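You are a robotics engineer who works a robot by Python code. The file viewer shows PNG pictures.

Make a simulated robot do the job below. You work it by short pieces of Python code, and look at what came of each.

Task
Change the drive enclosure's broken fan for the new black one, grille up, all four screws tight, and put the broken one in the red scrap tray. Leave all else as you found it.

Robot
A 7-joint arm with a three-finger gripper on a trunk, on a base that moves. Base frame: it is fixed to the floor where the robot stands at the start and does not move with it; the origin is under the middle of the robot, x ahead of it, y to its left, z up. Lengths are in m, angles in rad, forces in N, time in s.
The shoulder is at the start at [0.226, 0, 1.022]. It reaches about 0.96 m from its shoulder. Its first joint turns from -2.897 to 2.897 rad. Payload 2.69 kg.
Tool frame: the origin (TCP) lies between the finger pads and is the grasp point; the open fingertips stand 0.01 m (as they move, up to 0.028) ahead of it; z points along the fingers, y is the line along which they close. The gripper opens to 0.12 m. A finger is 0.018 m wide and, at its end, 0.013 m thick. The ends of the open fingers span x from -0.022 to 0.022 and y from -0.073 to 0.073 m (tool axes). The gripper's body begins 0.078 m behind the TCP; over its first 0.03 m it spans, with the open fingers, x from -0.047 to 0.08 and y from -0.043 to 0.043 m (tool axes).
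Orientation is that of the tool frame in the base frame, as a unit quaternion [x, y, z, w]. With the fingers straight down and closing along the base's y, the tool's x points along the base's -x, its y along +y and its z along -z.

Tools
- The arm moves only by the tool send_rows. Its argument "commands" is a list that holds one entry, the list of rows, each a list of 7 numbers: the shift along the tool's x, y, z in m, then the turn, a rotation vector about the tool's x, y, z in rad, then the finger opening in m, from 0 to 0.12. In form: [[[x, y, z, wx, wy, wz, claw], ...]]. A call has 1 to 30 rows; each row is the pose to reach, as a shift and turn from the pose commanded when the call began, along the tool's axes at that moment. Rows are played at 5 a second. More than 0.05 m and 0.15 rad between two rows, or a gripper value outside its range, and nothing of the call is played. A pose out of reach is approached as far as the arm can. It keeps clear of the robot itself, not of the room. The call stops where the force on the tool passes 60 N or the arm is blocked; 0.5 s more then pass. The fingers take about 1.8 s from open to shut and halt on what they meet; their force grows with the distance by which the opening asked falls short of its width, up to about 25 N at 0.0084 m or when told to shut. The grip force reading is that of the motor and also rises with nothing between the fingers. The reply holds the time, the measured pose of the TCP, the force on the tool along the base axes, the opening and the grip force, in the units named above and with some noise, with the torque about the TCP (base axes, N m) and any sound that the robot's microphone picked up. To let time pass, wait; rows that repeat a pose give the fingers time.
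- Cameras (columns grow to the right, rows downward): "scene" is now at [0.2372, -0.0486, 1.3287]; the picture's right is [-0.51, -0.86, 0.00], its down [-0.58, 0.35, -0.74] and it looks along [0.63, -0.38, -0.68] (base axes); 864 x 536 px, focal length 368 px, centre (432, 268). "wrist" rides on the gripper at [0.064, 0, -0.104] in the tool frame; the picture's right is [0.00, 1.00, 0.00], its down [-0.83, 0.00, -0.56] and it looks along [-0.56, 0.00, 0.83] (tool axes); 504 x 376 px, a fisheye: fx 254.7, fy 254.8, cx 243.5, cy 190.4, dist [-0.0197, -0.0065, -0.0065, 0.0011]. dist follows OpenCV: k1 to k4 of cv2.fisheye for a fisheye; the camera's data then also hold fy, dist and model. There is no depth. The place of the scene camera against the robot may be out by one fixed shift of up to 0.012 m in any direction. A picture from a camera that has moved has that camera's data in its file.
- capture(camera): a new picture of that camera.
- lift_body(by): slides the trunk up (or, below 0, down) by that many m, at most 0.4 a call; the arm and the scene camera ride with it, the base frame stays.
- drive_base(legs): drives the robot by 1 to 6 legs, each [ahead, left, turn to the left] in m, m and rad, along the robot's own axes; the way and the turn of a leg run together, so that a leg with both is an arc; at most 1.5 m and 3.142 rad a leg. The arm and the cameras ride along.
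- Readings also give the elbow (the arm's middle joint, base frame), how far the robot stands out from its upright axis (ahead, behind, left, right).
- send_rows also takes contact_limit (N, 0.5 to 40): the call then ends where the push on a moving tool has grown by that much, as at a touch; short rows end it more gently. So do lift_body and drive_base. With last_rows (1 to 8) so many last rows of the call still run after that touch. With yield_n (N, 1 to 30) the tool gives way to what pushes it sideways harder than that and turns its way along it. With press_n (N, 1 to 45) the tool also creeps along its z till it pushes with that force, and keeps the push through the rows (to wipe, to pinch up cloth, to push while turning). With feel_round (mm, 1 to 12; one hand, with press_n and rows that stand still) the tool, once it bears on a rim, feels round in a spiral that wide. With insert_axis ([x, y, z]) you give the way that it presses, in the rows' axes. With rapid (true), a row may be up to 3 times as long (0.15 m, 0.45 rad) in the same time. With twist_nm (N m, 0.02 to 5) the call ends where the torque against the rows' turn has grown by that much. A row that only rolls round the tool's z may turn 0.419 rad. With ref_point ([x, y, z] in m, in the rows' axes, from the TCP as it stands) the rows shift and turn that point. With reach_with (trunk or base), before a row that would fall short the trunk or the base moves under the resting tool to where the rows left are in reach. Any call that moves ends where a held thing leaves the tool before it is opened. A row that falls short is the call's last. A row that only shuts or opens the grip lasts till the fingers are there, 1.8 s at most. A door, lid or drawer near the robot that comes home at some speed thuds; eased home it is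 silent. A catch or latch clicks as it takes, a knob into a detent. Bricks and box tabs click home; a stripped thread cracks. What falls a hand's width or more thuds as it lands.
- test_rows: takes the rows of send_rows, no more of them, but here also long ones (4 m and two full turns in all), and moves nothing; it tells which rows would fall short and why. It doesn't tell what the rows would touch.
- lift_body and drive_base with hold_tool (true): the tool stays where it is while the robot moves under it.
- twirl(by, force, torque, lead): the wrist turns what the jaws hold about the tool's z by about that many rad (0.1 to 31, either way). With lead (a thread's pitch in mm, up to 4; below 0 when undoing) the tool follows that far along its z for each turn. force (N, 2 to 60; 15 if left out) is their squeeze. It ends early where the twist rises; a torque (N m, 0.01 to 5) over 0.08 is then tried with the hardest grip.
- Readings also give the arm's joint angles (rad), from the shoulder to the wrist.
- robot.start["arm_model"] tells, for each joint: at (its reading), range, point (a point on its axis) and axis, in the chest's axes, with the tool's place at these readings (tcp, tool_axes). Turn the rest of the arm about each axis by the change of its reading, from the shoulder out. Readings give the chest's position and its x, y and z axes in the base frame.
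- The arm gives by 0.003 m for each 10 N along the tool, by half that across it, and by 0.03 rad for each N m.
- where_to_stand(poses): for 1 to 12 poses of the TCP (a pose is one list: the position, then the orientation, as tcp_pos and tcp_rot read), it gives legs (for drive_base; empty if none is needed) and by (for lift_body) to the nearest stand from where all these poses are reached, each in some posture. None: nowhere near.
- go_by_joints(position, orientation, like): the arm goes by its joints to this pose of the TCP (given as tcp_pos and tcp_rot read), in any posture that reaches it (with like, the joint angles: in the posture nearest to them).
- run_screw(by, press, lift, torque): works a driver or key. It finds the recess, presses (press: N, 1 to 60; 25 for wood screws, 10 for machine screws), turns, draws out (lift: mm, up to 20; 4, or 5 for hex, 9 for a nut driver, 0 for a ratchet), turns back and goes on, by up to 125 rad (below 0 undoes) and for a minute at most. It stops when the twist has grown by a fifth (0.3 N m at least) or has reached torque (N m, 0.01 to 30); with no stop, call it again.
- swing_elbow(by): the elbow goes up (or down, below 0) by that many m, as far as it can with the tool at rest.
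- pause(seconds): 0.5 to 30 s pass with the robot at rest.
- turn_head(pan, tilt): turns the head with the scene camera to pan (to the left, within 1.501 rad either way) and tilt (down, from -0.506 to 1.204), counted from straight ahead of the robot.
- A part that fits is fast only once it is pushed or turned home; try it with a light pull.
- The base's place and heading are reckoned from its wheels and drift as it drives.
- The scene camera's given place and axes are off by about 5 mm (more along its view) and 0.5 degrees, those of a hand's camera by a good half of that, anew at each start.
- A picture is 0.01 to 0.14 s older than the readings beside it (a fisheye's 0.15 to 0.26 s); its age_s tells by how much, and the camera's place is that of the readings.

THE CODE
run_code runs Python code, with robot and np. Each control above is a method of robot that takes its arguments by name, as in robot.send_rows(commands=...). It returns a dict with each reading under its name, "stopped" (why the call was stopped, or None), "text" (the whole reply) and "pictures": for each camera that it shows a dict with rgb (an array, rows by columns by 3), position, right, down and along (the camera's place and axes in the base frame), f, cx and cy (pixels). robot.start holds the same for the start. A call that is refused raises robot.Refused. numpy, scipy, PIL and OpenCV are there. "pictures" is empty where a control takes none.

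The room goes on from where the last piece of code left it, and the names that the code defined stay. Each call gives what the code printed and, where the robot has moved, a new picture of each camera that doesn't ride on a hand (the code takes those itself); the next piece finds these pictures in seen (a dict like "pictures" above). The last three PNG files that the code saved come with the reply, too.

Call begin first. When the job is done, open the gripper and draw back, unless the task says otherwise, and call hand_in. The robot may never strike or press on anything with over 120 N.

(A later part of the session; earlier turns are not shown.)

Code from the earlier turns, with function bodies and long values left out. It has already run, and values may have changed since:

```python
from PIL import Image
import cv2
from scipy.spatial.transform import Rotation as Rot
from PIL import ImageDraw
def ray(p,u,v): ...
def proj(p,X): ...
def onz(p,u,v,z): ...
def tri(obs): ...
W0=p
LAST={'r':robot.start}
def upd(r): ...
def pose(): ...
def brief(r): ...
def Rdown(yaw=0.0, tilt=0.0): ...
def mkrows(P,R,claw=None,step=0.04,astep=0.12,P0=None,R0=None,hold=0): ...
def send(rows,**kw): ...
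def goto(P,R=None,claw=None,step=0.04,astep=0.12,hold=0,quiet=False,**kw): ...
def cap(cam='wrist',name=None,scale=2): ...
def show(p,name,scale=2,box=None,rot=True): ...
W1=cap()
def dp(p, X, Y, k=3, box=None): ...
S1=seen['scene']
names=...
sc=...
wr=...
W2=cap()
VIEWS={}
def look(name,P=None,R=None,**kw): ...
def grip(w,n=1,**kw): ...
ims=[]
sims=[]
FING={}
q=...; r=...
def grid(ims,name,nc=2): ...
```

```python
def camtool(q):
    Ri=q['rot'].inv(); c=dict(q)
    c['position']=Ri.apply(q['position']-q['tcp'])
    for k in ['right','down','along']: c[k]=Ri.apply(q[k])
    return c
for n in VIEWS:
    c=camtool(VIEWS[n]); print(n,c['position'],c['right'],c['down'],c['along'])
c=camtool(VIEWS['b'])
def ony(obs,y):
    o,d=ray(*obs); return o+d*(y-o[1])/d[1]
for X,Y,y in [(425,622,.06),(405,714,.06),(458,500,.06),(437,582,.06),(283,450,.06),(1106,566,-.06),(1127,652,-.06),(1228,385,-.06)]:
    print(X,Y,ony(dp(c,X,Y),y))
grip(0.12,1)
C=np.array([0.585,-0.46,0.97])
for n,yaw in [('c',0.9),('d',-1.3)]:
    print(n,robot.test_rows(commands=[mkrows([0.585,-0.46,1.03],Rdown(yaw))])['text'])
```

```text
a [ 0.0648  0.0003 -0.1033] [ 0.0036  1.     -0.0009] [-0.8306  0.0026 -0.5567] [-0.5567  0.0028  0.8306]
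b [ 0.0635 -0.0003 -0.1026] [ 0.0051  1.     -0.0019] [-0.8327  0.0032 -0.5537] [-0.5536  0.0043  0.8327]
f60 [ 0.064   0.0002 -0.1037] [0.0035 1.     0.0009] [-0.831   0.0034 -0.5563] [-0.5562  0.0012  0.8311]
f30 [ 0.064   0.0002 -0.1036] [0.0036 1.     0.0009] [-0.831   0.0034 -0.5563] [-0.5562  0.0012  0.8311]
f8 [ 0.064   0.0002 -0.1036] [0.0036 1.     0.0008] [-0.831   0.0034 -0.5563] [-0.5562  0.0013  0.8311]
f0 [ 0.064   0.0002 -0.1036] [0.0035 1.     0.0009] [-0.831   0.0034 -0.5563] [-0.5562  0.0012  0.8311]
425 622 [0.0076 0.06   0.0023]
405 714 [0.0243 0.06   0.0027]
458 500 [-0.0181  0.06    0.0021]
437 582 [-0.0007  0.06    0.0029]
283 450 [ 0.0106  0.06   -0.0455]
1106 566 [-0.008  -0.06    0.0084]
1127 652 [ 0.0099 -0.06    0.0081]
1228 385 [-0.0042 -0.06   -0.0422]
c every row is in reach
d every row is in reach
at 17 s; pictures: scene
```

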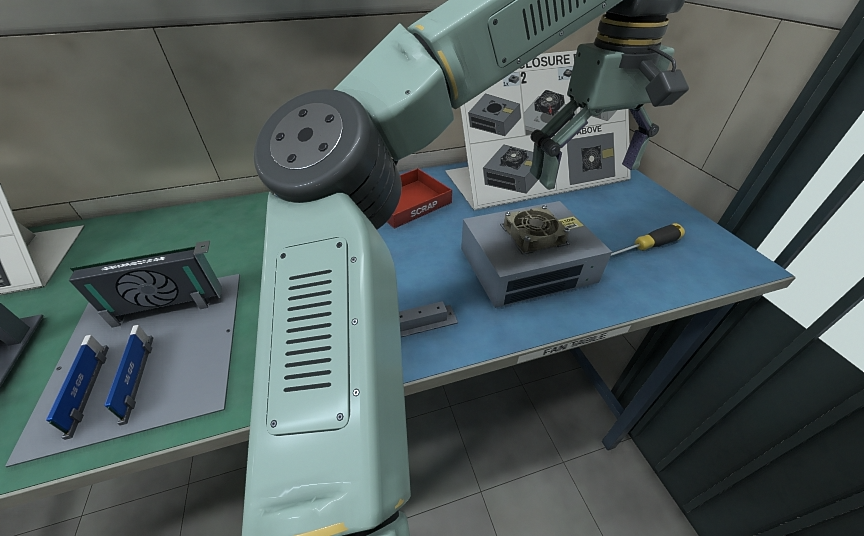

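```python
look('c',[0.585,-0.46,1.02],Rdown(1.1))
look('d',[0.585,-0.46,1.02],Rdown(-1.7))
look('e',[0.585,-0.46,1.02],Rdown(-0.25))
goto([0.57,-0.21,1.03],Rdown(-0.25),quiet=True)
look('r1',[0.57,-0.21,0.96],Rdown(-0.25))
look('r2',[0.57,-0.19,0.98],Rdown(1.2))
brief(LAST['r'])
look('r3',[0.57,-0.19,0.98],Rdown(-1.7))
look('r4',[0.60,-0.15,1.0],Rdown(-0.25,-0.3))
brief(LAST['r'])
grid([Image.fromarray(VIEWS[n]['rgb']).rotate(180).resize((1008,752),Image.LANCZOS) for n in ['c','d']],'w.png')
grid([Image.fromarray(VIEWS[n]['rgb']).rotate(180).resize((1008,752),Image.LANCZOS) for n in ['r1','r2','r3','r4']],'w2.png')
for n in VIEWS:
    c=camtool(VIEWS[n]); print(n,c['position'],c['right'],c['along'])
```

```text
time:36.4 | tcp_pos:[0.5714, -0.1891, 0.9794] | tcp_rot:[-0.565, 0.825, -0.001, 0.001] | force:[0.9, -0.6, -0.3] | moment:[-0.01, 0.01, 0.03] | opening:0.1196 | grasp_force:0.0 | joint angles:[-0.618, 1.941, 1.243, 2.033, 1.094, 1.676, 0.436] | elbow:[0.5147, 0.1645, 1.1611] | stopped:None
   >> mean force: [0.27, 0.38, -0.43]
time:45.3 | tcp_pos:[0.6003, -0.1499, 1.001] | tcp_rot:[0.123, 0.981, 0.02, -0.148] | force:[-0.1, -0.3, -0.6] | moment:[0.01, 0.01, 0.0] | opening:0.1196 | grasp_force:0.0 | joint angles:[-0.595, 1.965, 1.356, 1.758, 0.885, 1.857, 2.107] | elbow:[0.5195, 0.1531, 1.1677] | stopped:None
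   >> mean force: [-0.02, 0.47, 0.11]
a [ 0.0648  0.0003 -0.1033] [ 0.0036  1.     -0.0009] [-0.5567  0.0028  0.8306]
b [ 0.0635 -0.0003 -0.1026] [ 0.0051  1.     -0.0019] [-0.5536  0.0043  0.8327]
f60 [ 0.064   0.0002 -0.1037] [0.0035 1.     0.0009] [-0.5562  0.0012  0.8311]
f30 [ 0.064   0.0002 -0.1036] [0.0036 1.     0.0009] [-0.5562  0.0012  0.8311]
f8 [ 0.064   0.0002 -0.1036] [0.0036 1.     0.0008] [-0.5562  0.0013  0.8311]
f0 [ 0.064   0.0002 -0.1036] [0.0035 1.     0.0009] [-0.5562  0.0012  0.8311]
c [ 0.0641  0.0002 -0.1036] [0.0045 1.     0.0001] [-0.5555  0.0024  0.8315]
d [ 0.0662 -0.0002 -0.1035] [0.0035 1.     0.0011] [-0.5562  0.0011  0.8311]
e [ 0.0643  0.0007 -0.1047] [0.0065 1.     0.0019] [-0.5547  0.002   0.8321]
r1 [ 0.0637  0.0004 -0.1045] [ 0.0041  1.     -0.001 ] [-0.557   0.0032  0.8305]
r2 [ 0.0651 -0.     -0.1047] [0.004  1.     0.0004] [-0.5544  0.0019  0.8322]
r3 [ 0.0651 -0.0002 -0.1039] [ 0.0059  1.     -0.0014] [-0.5552  0.0045  0.8317]
r4 [ 0.0643 -0.0006 -0.1034] [ 0.0031  1.     -0.0025] [-0.5581  0.0037  0.8297]
at 45 s; pictures: scene
```

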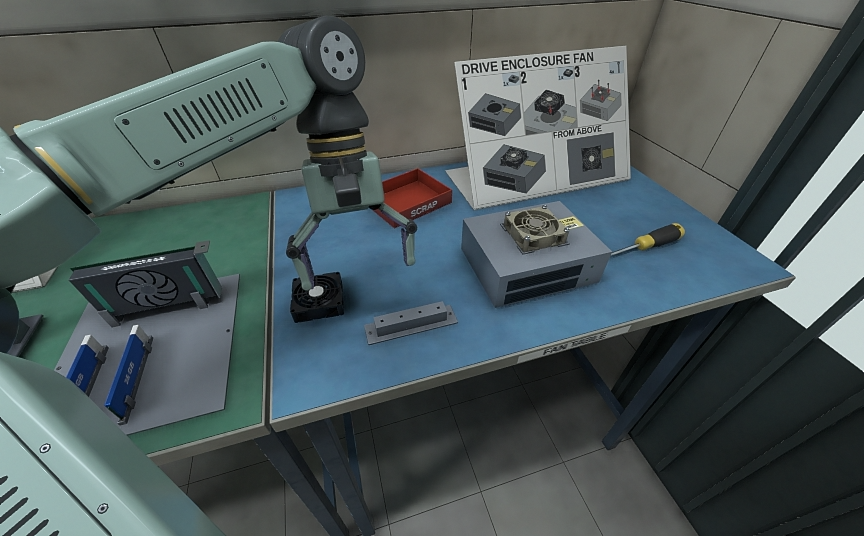

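View /workdir/runs/start0/w2.png

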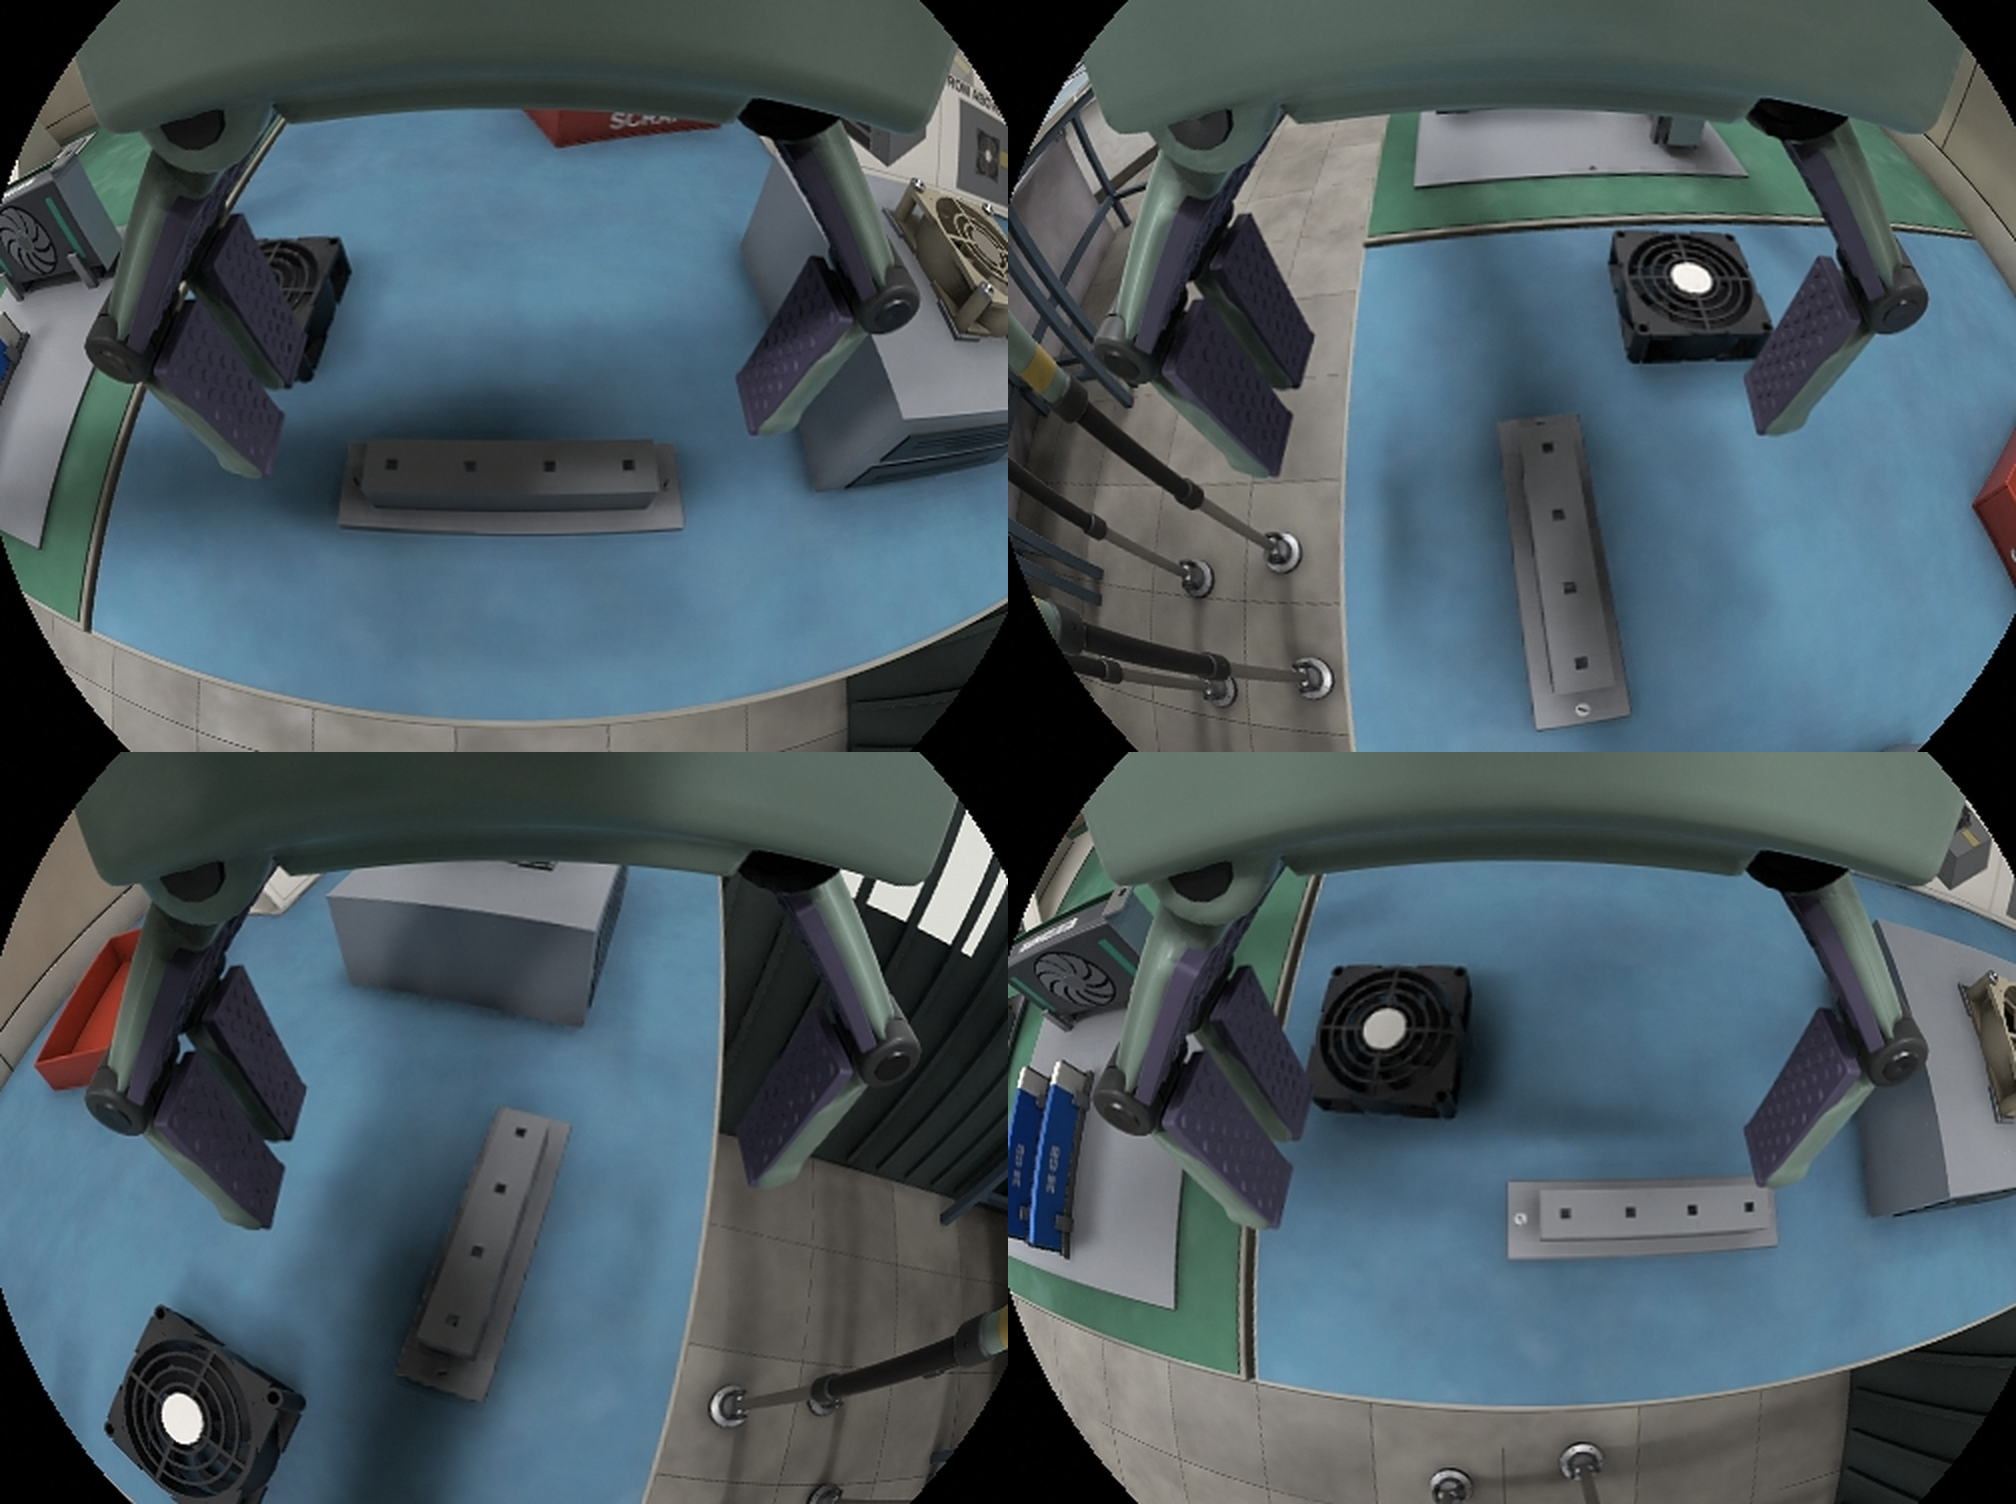

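View /workdir/runs/start0/w.png

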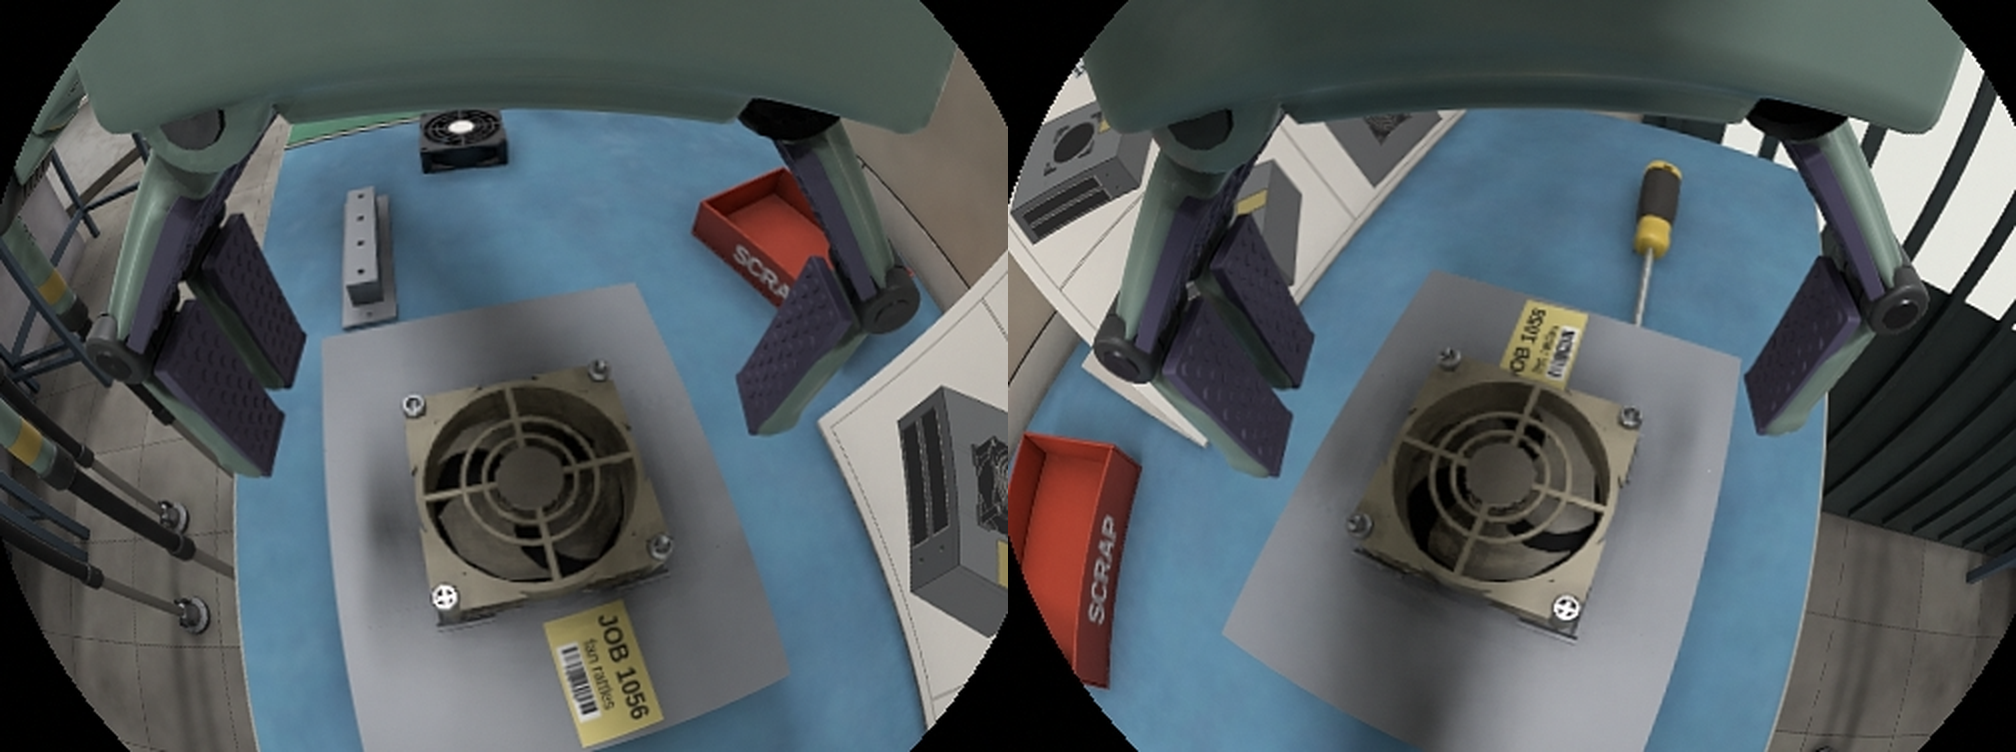

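```python
from scipy.optimize import least_squares
def raw(n,X,Y,k,ox=0,oy=0): return np.array(dp(VIEWS[n],X-ox,Y-oy,k)[1:])
def cent(q,uv,rad=4,dark=True):
    g=q['rgb'].astype(float).mean(2); uv=np.array(uv,float)
    for _ in range(4):
        yy,xx=np.mgrid[int(uv[1])-rad-2:int(uv[1])+rad+4,int(uv[0])-rad-2:int(uv[0])+rad+4]
        d=np.hypot(xx-uv[0],yy-uv[1]); v=g[np.clip(yy,0,375),np.clip(xx,0,503)]
        bg=np.median(v[(d>rad)&(d<rad+1.5)]); w=(bg-v) if dark else (v-bg)
        w=np.clip(w,0,None)*(d<=rad); w=np.clip(w,0.15*w.max(),0.6*w.max())-0.15*w.max()
        uv=np.array([(w*xx).sum(),(w*yy).sum()])/w.sum()
    return uv
def corner(q,uv):
    g=q['rgb'].astype(np.float32); g=g[...,0]-0.5*g[...,2]
    c=np.array([[uv]],np.float32); cv2.cornerSubPix(np.ascontiguousarray(g),c,(4,4),(-1,-1),(3,40,0.001)); return c[0,0].astype(float)
OBS=[]
H={'r1':([(392,464),(470,466),(549,466),(628,465)],2,0,0,5),'r2':([(1547,447),(1558,514),(1570,588),(1581,663)],2,1008,0,5),
'r3':([(453,1320),(477,1251),(500,1188),(520,1132)],2,0,752,5),'r4':([(1565,1213),(1630,1212),(1692,1209),(1749,1207)],2,1008,752,4),
'c':([(360,196),(361,218),(361,243),(361,271)],2,0,0,3),'b':([(67,862),(105,880),(148,898),(199,917)],3,0,0,3),'a':([(171,807),(212,818),(260,829),(313,840)],3,0,0,3)}
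for n,(pts,k,ox,oy,rad) in H.items():
    for i,pt in enumerate(pts):
        u0=raw(n,*pt,k,ox,oy); u=cent(VIEWS[n],u0,rad); OBS.append((n,'h%d'%i,u)); 
        if np.linalg.norm(u-u0)>0.8: print('moved',n,i,u-u0)
for n,pt,ox,oy,rad in [('r2',(1692,278),1008,0,14),('r3',(181,1418),0,752,17),('r4',(1385,1028),1008,752,14),('c',(461,127),0,0,9)]:
    OBS.append((n,'hub',cent(VIEWS[n],raw(n,*pt,2,ox,oy),rad,False)))
for n,nm,pt,k,ox,oy in [('c','FL',(322,339),2,0,0),('c','BL',(635,284),2,0,0),('c','BR',(790,674),2,0,0),('d','BR',(1437,270),2,1008,0),('d','FR',(1741,358),2,1008,0),('d','BL',(1223,632),2,1008,0),
  ('b','FL',(341,1000),3,0,0),('b','FR',(1194,1000),3,0,0),('b','BR',(1085,464),3,0,0),('a','FL',(473,866),3,0,0),('a','FR',(1116,859),3,0,0),('a','BL',(543,465),3,0,0),('a','BR',(1036,466),3,0,0),('r3','BL',(328,897),2,0,752),('r3','FL',(598,932),2,0,752)]:
    OBS.append((n,nm,raw(n,*pt,k,ox,oy)))
def Rc(q): 
    return Rot.from_matrix(np.stack([q['right'],q['down'],q['along']],1))
cs=[camtool(VIEWS[n]) for n in VIEWS if n not in('f30','f8','f0')]
M_t=np.mean([c['position'] for c in cs],0); M_R=Rot.concatenate([Rc(c) for c in cs]).mean()
print(M_t,M_R.as_matrix().T)
def mkcam(q,par,src):
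    c=dict(q)
    if src=='cam': R=Rc(q); P=q['position']
    else: R=q['rot']*M_R; P=q['tcp']+q['rot'].apply(M_t)
    P=P+R.apply(par[:3]); R=R*Rot.from_rotvec(par[3:6]); m=R.as_matrix()
    c['position']=P;c['right'],c['down'],c['along']=m.T
    return c
def BA(OBS,src):
    pn=sorted({o[1] for o in OBS})
    X0=np.array([tri([(VIEWS[n],*u) for n,m,u in OBS if m==a])[0] for a in pn])
    def res(x):
        cams={n:mkcam(VIEWS[n],x[:6],src) for n in {o[0] for o in OBS}}; X=x[6:].reshape(-1,3)
        return np.concatenate([proj(cams[n],X[pn.index(m)])-u for n,m,u in OBS]+[x[:3]/0.003*0.4,x[3:6]/0.006*0.4])
    f=least_squares(res,np.r_[np.zeros(6),X0.ravel()],x_scale=0.001,loss='soft_l1',f_scale=0.6)
    e=res(f.x)[:-6].reshape(-1,2)
    print(src,'rms',np.sqrt((e**2).mean()),'par',f.x[:6],'sd',np.sqrt(np.diag(np.linalg.inv(f.jac.T@f.jac)))[:6]*0.4)
    for n in sorted({o[0] for o in OBS}): print('  ',n,np.mean([e[i] for i,o in enumerate(OBS) if o[0]==n],0),np.std([e[i] for i,o in enumerate(OBS) if o[0]==n],0))
    return f.x[:6],dict(zip(pn,f.x[6:].reshape(-1,3)))
for src in ['tcp','cam']:
    par,PT=BA(OBS,src); print(PT)
```

```text
moved a 0 [-0.7693  0.5243]
moved a 1 [-0.87    0.4032]
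[ 0.0645  0.     -0.1038] [[ 0.0044  1.     -0.0003]
 [-0.8313  0.0035 -0.5558]
 [-0.5558  0.0027  0.8313]]
tcp rms 0.40753871190022795 par [ 0.0002 -0.0012  0.0047 -0.0011 -0.0086 -0.0062] sd [0.0004 0.0006 0.0007 0.0012 0.0016 0.0009]
   a [-0.46   -0.2826] [0.3275 0.3043]
   b [0.1059 0.0285] [0.1115 0.4006]
   c [-0.1068  0.182 ] [0.1456 0.3199]
   d [-0.1212 -0.0149] [0.3603 1.0035]
   r1 [0.1928 0.4352] [0.1415 0.1863]
   r2 [ 0.1872 -0.2352] [0.1267 0.0989]
   r3 [0.2369 0.1203] [0.5965 0.2541]
   r4 [ 0.1169 -0.0669] [0.2001 0.1753]
{'BL': array([ 0.6932, -0.3822,  0.9328]), 'BR': array([ 0.6435, -0.5749,  0.9366]), 'FL': array([ 0.5368, -0.3435,  0.9335]), 'FR': array([ 0.49  , -0.5391,  0.9339]), 'h0': array([ 0.5908, -0.1662,  0.8838]), 'h1': array([ 0.5837, -0.1956,  0.8838]), 'h2': array([ 0.5766, -0.2247,  0.8841]), 'h3': array([ 0.5694, -0.2539,  0.8843]), 'hub': array([ 0.7049, -0.0999,  0.8829])}
cam rms 0.5253192143472868 par [-0.0001 -0.0018  0.0064 -0.0009 -0.0068 -0.0049] sd [0.0004 0.0006 0.0008 0.0013 0.0017 0.001 ]
   a [-0.5413 -0.4347] [0.3146 0.4035]
   b [ 0.4146 -0.1783] [0.2263 0.4361]
   c [-0.3105  0.1161] [0.2618 0.1036]
   d [0.417  0.5061] [0.3726 0.8514]
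   r1 [-0.2438 -1.0572] [0.1414 0.183 ]
   r2 [-0.0444  0.336 ] [0.2509 0.2248]
   r3 [0.4048 0.5045] [0.4988 0.1583]
   r4 [ 0.2939 -0.0666] [0.0581 0.1407]
{'BL': array([ 0.6929, -0.3816,  0.9311]), 'BR': array([ 0.6434, -0.574 ,  0.9349]), 'FL': array([ 0.5374, -0.3436,  0.9314]), 'FR': array([ 0.4906, -0.5377,  0.933 ]), 'h0': array([ 0.5912, -0.1662,  0.8827]), 'h1': array([ 0.5842, -0.1955,  0.8826]), 'h2': array([ 0.577 , -0.2247,  0.8828]), 'h3': array([ 0.5698, -0.2539,  0.8828]), 'hub': array([ 0.7054, -0.0999,  0.8811])}
at 45 s; pictures: none, as the robot has not moved
```

```python
def fuse(q):
    # mean of the two pose readings
    Rq=Rc(q)*M_R.inv(); R=Rot.concatenate([q['rot'],q['rot'],Rq]).mean()
    Pq=q['position']-R.apply(M_t)
    return (2*q['tcp']+Pq)/3,R
_mk=mkcam
def mkcam(q,par,src='mix'):
    if src!='mix': return _mk(q,par,src)
    q2=dict(q); q2['tcp'],q2['rot']=fuse(q); return _mk(q2,par,'tcp')
PAR,PT=BA(OBS,'mix'); print(PT)
def cam(n): return mkcam(VIEWS[n] if isinstance(n,str) else n,PAR)
YAW=-0.24
EX=np.array([np.cos(YAW),np.sin(YAW),0]); EY=np.array([-np.sin(YAW),np.cos(YAW),0]); EZ=np.array([0,0,1.])
def rect(c,C,half=(0.06,0.06),res=0.0002,ex=None,ey=None,interp=cv2.INTER_CUBIC):
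    # view of plane through C; picture up = ex, left = ey
    ex=EX if ex is None else ex; ey=EY if ey is None else ey
    nh=int(round(half[0]/res)); nw=int(round(half[1]/res))
    vv,uu=np.mgrid[-nh:nh,-nw:nw]
    X=np.array(C)-vv[...,None]*res*ex-uu[...,None]*res*ey
    uv=proj(c,X).astype(np.float32)
    im=Image.fromarray(cv2.remap(c['rgb'],uv[...,0],uv[...,1],interp))
    im.tow=lambda u,v: np.array(C)-(v-nh)*res*ex-(u-nw)*res*ey
    im.top=lambda X: (nw-(np.array(X)-C)@ey/res, nh-(np.array(X)-C)@ex/res)
    return im
def ticks(im,step,col=(255,255,0)):
    d=ImageDraw.Draw(im); w,h=im.size
    for x in range((w//2)%step,w,step):
        for y in range((h//2)%step,h,step): d.line([x-2,y,x+2,y],fill=col); d.line([x,y-2,x,y+2],fill=col)
    d.line([w//2-8,h//2,w//2+8,h//2],fill=(255,0,0)); d.line([w//2,h//2-8,w//2,h//2+8],fill=(255,0,0))
    return im
goto([0.52,-0.40,1.05],Rdown(-0.25),quiet=True)
look('s1',[0.50,-0.66,1.02],Rdown(-0.1)); brief(LAST['r'])
look('s2',[0.50,-0.68,0.97],Rdown(-0.1,-0.2)); brief(LAST['r'])
show(VIEWS['s2'],'w.png',3)
C=np.array([0.51,-0.68,0.873])
grid([ticks(rect(cam(n),C,(0.05,0.15),0.0002,np.array([1.,0,0]),np.array([0,1.,0])),50) for n in ['s1','s2']],'w2.png',1)
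```

```text
mix rms 0.3899367791781661 par [ 0.0001 -0.0013  0.0051 -0.0012 -0.0078 -0.0058] sd [0.0004 0.0005 0.0007 0.0012 0.0016 0.0009]
   a [-0.5111 -0.3029] [0.3127 0.3257]
   b [ 0.2166 -0.073 ] [0.126  0.3672]
   c [-0.1859  0.1526] [0.1577 0.2414]
   d [0.0422 0.1995] [0.2903 0.9413]
   r1 [0.0589 0.0053] [0.1473 0.1561]
   r2 [ 0.1037 -0.051 ] [0.1748 0.093 ]
   r3 [0.3055 0.2516] [0.546 0.188]
   r4 [ 0.1926 -0.0647] [0.1218 0.1273]
{'BL': array([ 0.6931, -0.382 ,  0.9325]), 'BR': array([ 0.6434, -0.5746,  0.9363]), 'FL': array([ 0.537 , -0.3436,  0.933 ]), 'FR': array([ 0.4902, -0.5388,  0.9335]), 'h0': array([ 0.5909, -0.1661,  0.8837]), 'h1': array([ 0.5838, -0.1955,  0.8837]), 'h2': array([ 0.5767, -0.2247,  0.884 ]), 'h3': array([ 0.5695, -0.2539,  0.8841]), 'hub': array([ 0.705 , -0.0999,  0.8826])}
time:50.0 | tcp_pos:[0.5011, -0.6259, 1.0224] | tcp_rot:[0.059, 0.998, 0.001, 0.002] | force:[0.3, 0.8, -0.3] | moment:[0.0, -0.01, 0.0] | opening:0.1196 | grasp_force:0.1 | joint angles:[1.04, 1.92, 1.698, 0.222, 1.374, 1.885, 1.988] | elbow:[0.3677, -0.3117, 1.1399] | stopped:None
   >> mean force: [-0.37, -0.37, -0.08]
time:50.8 | tcp_pos:[0.5011, -0.6259, 1.0224] | tcp_rot:[0.059, 0.998, 0.001, 0.002] | force:[0.6, 0.2, -0.5] | moment:[-0.01, 0.02, -0.04] | opening:0.1196 | grasp_force:0.2 | joint angles:[1.04, 1.92, 1.698, 0.223, 1.374, 1.885, 1.988] | elbow:[0.3677, -0.3117, 1.1399] | stopped:None
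   >> mean force: [0.48, -0.05, 0.1]
at 51 s; pictures: scene, w.png, w2.png
```

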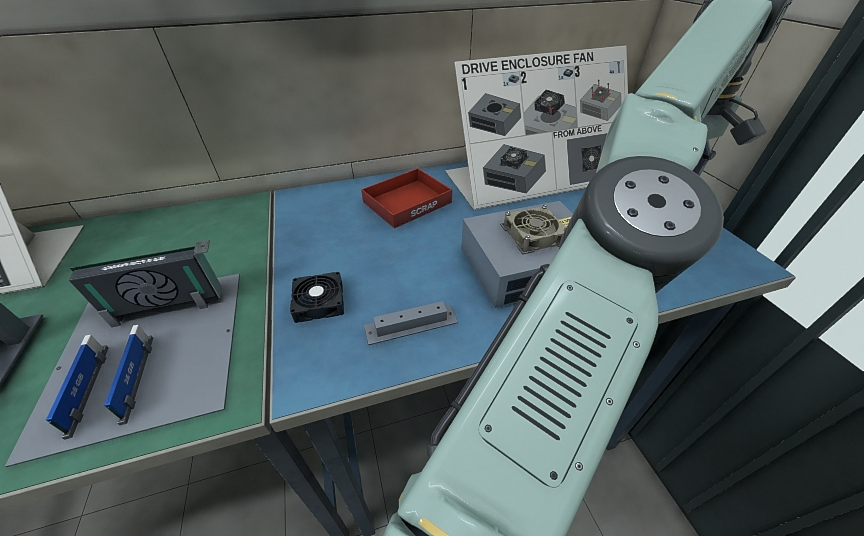

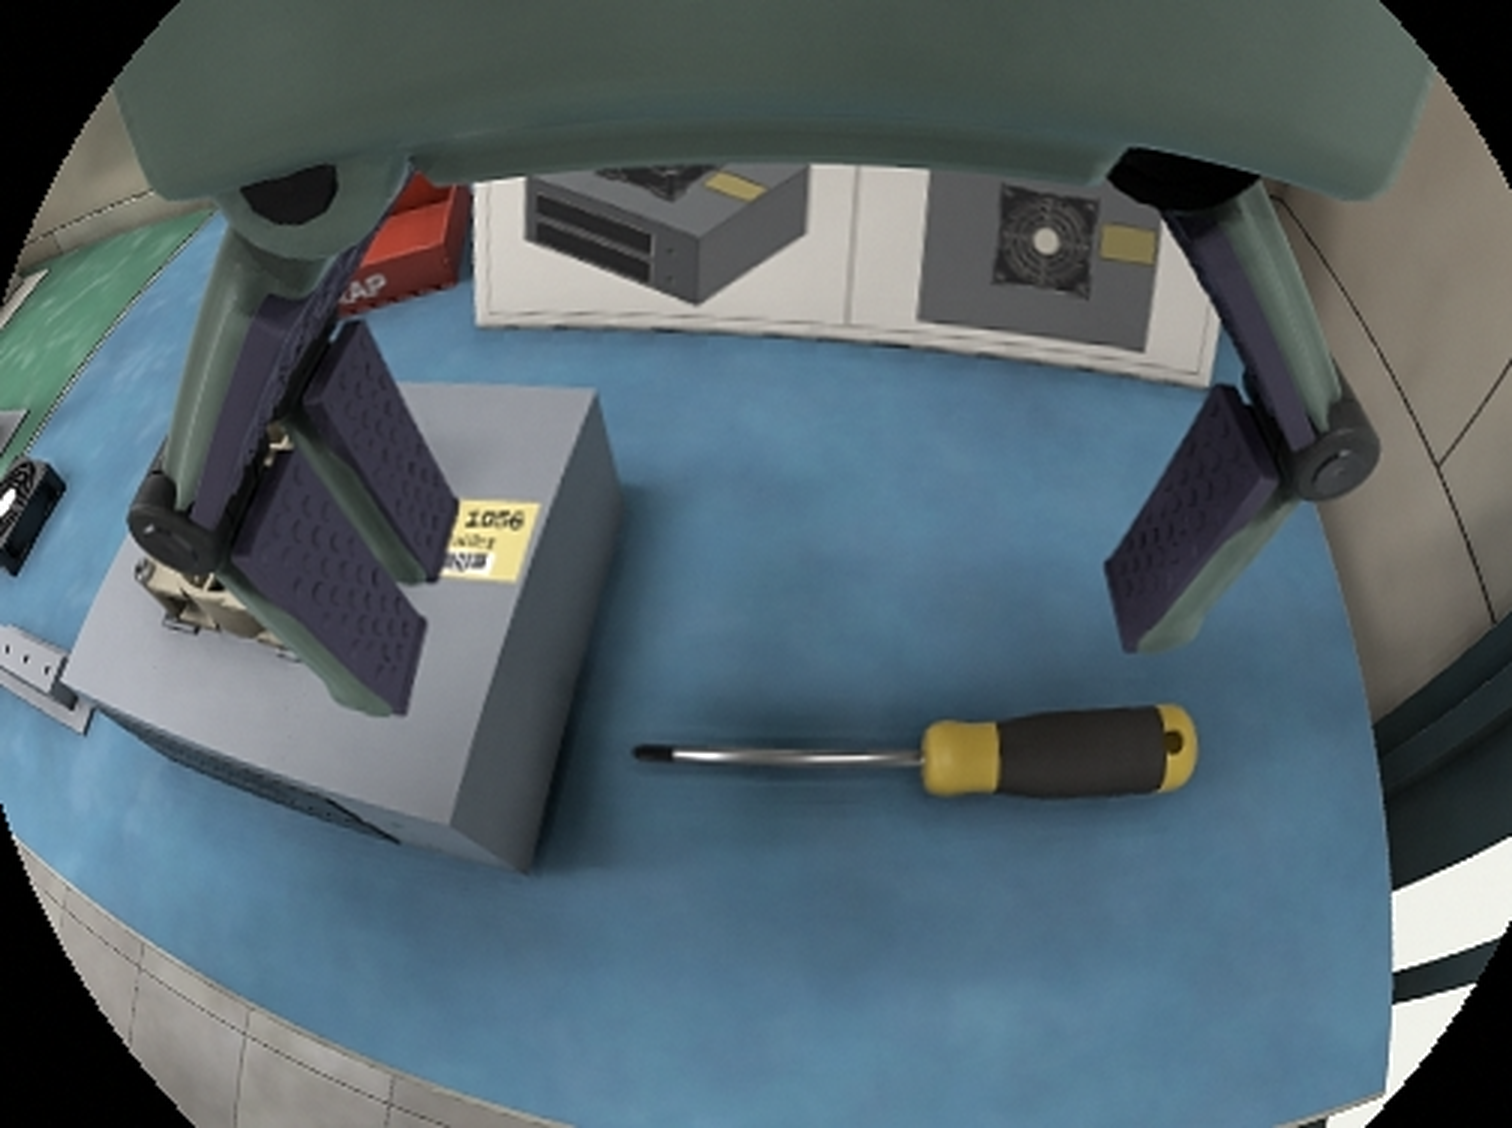

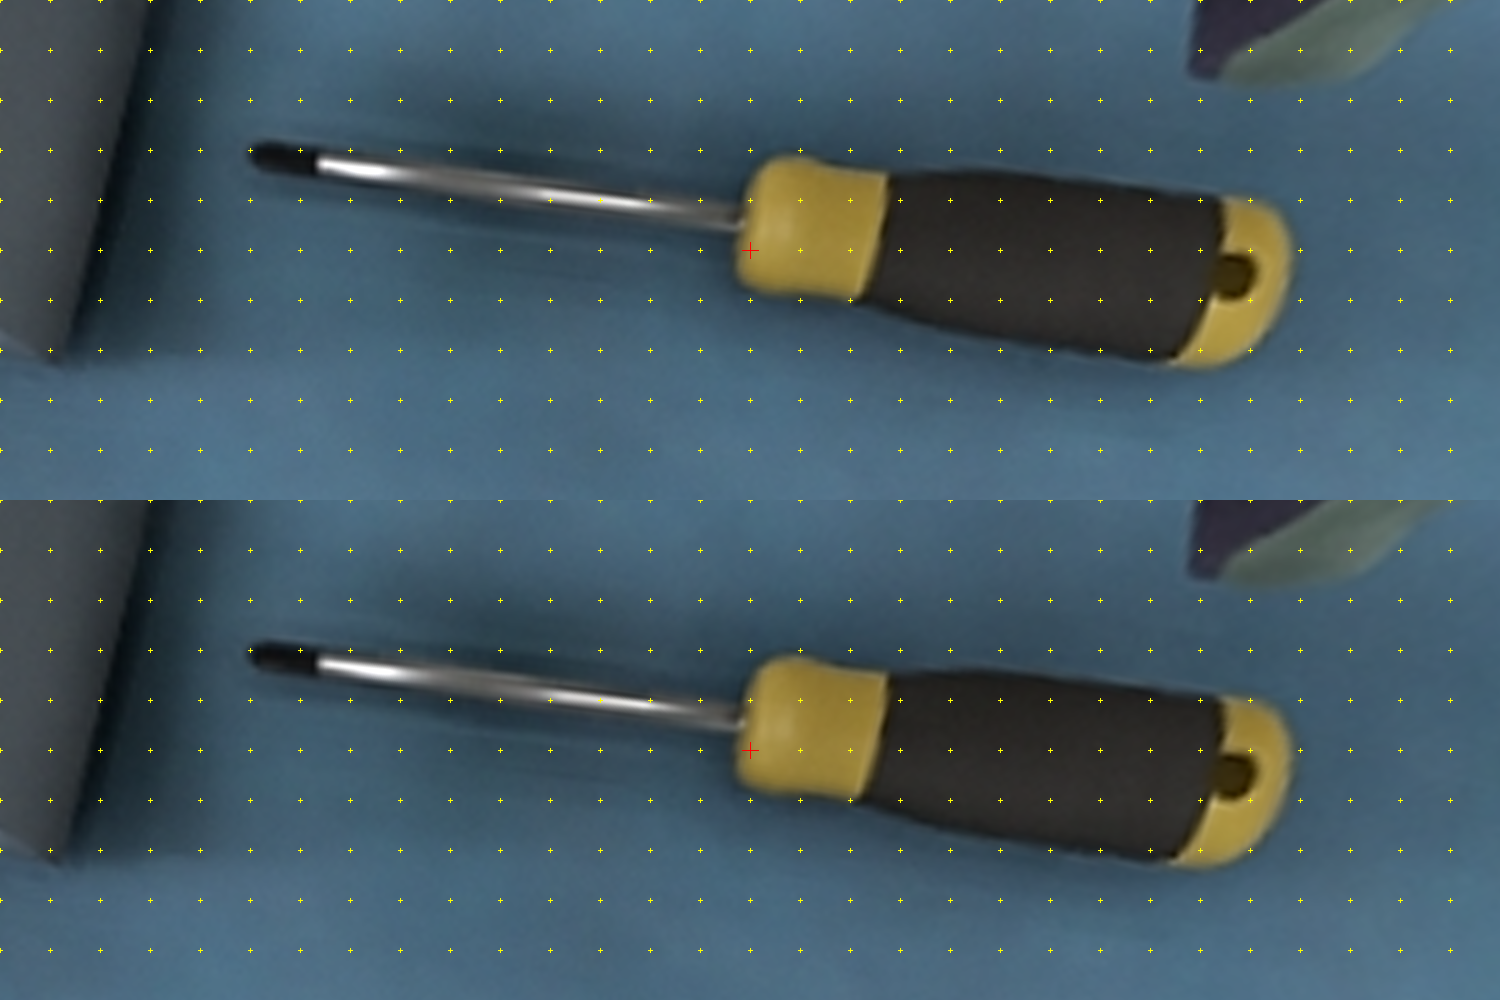

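```python
DRV0={'tip':np.array([0.529,-0.580,0.874]),'butt':np.array([0.503,-0.786,0.874])}
def T(a,b,z): return a*EX+b*EY+z*EZ
def ab(P): return np.array([P@EX,P@EY,P[2]])
def goto(P,R=None,claw=None,step=0.04,astep=0.12,hold=0,quiet=False,**kw):
    if R is None: R=pose()[1]
    for it in range(5):
        rows=mkrows(P,R,claw,step,astep,hold=hold)
        r=send(rows[:30],**kw)
        if len(rows)<=30 or r['stopped']: break
    e=np.linalg.norm(pose()[0]-P); ea=(pose()[1].inv()*R).magnitude()
    if not quiet or r['stopped'] or e>0.004 or ea>0.03: brief(r); print('   miss %.4f %.3f'%(e,ea))
    if not kw and (e>0.008 or ea>0.05 or r['stopped']): raise RuntimeError('move not completed')
    return r
goto([0.46,-0.30,1.08],Rdown(YAW))
c=cam('s1')
for nm,X,Y in [('table FR corner',1385,1092),('table right edge',1340,600),('front edge',300,1052)]: print(nm,ab(onz(*dp(c,X,Y),0.858)))
print('driver',ab(DRV0['tip']),ab(DRV0['butt']))
ims=[]
for pan,tilt in [(-1.4,1.0),(-1.1,0.3)]:
    upd(robot.turn_head(pan=pan,tilt=tilt)); ims.append(Image.fromarray(cap('scene')['rgb']))
upd(robot.turn_head(pan=-0.539,tilt=0.744))
grid(ims,'s.png',1)
```

```text
time:53.4 | tcp_pos:[0.4613, -0.2995, 1.0781] | tcp_rot:[0.119, 0.993, -0.004, 0.001] | force:[-0.6, 0.1, 1.1] | moment:[-0.04, 0.01, 0.02] | opening:0.1196 | grasp_force:0.0 | joint angles:[-0.211, 2.032, 1.066, 1.895, 0.956, 1.836, 1.491] | elbow:[0.545, 0.0387, 1.1992] | stopped:None
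   >> joints allow a turn about the tool's z of: [1.571, -4.538]
   miss 0.0024 0.008
table FR corner [ 0.5152 -0.7598  0.858 ]
table right edge [ 0.7595 -0.7576  0.858 ]
front edge [ 0.5064 -0.3282  0.858 ]
driver [ 0.6517 -0.4376  0.874 ] [ 0.6754 -0.6439  0.874 ]
at 58 s; pictures: scene, s.png
```

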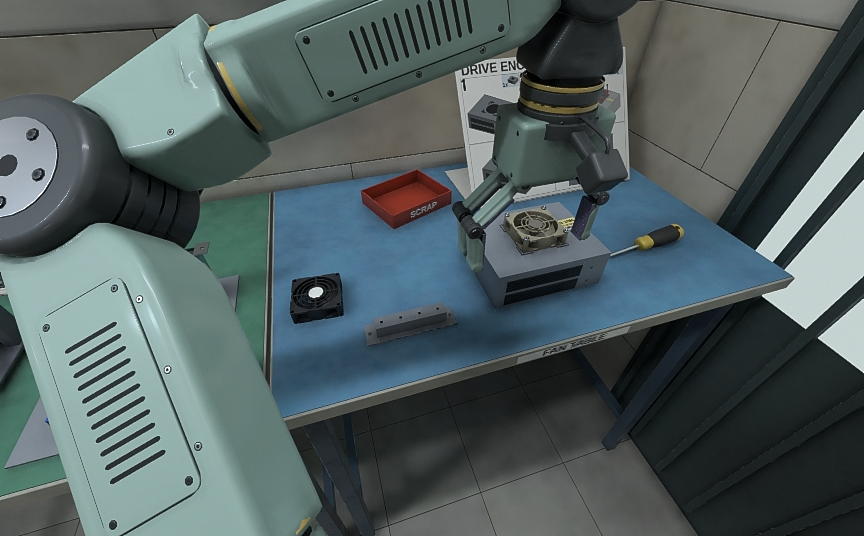

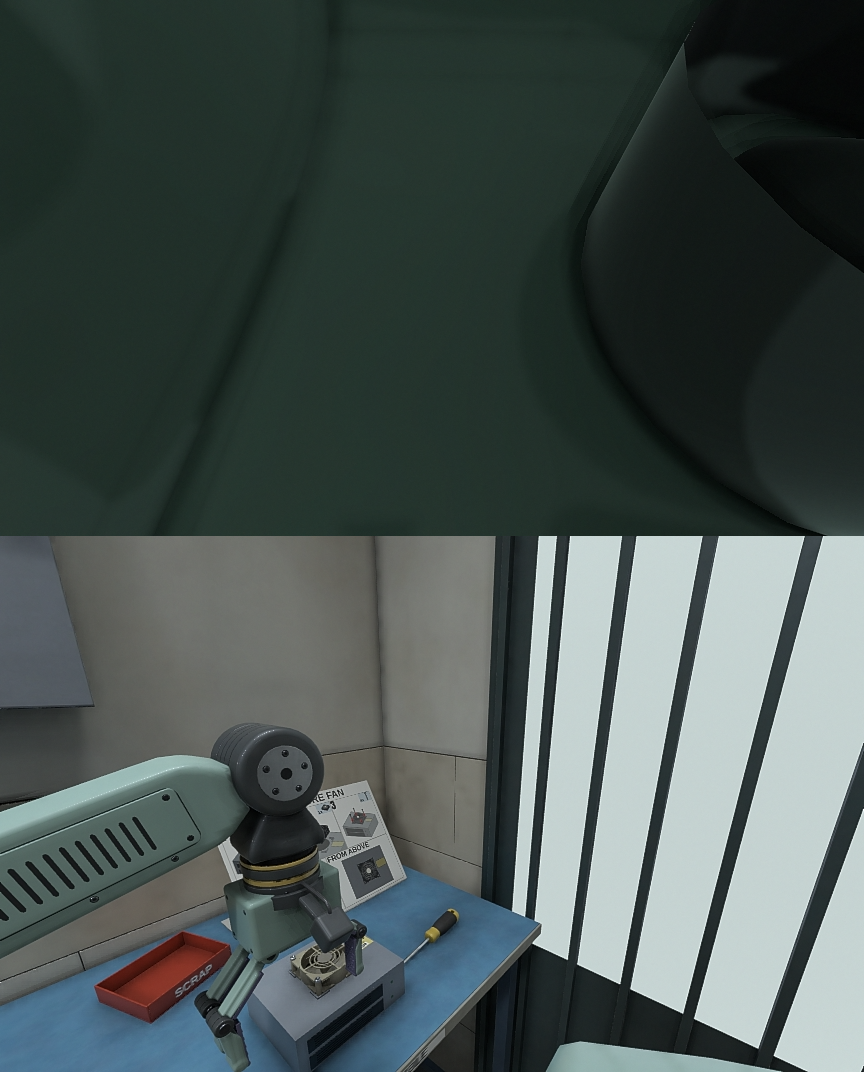

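```python
for uv in [(281.5,18),(344,26)]: print('W0',onz(W0,*uv,0.01))
c=cam('r2')
for X,Y in [(1283,552),(1196,578),(1313,678),(1217,690)]: print('r2',onz(*dp(c,X-1008,Y,2),0.01))
c=cam('r3')
for X,Y in [(728,1406),(822,1396)]: print('r3',onz(*dp(c,X,Y-752,2),0.01))
q=look('floor',[0.42,-0.32,1.08],Rdown(-1.7,-0.3)); show(q,'w.png',3)
```

```text
W0 [ 0.1077 -0.1427  0.01  ]
W0 [0.1069 0.153  0.01  ]
r2 [0.1201 0.146  0.01  ]
r2 [-0.1376  0.1345  0.01  ]
r2 [ 0.1185 -0.1518  0.01  ]
r2 [-0.1408 -0.1452  0.01  ]
r3 [ 0.1085 -0.1491  0.01  ]
r3 [-0.1408 -0.1375  0.01  ]
at 61 s; pictures: scene, w.png
```

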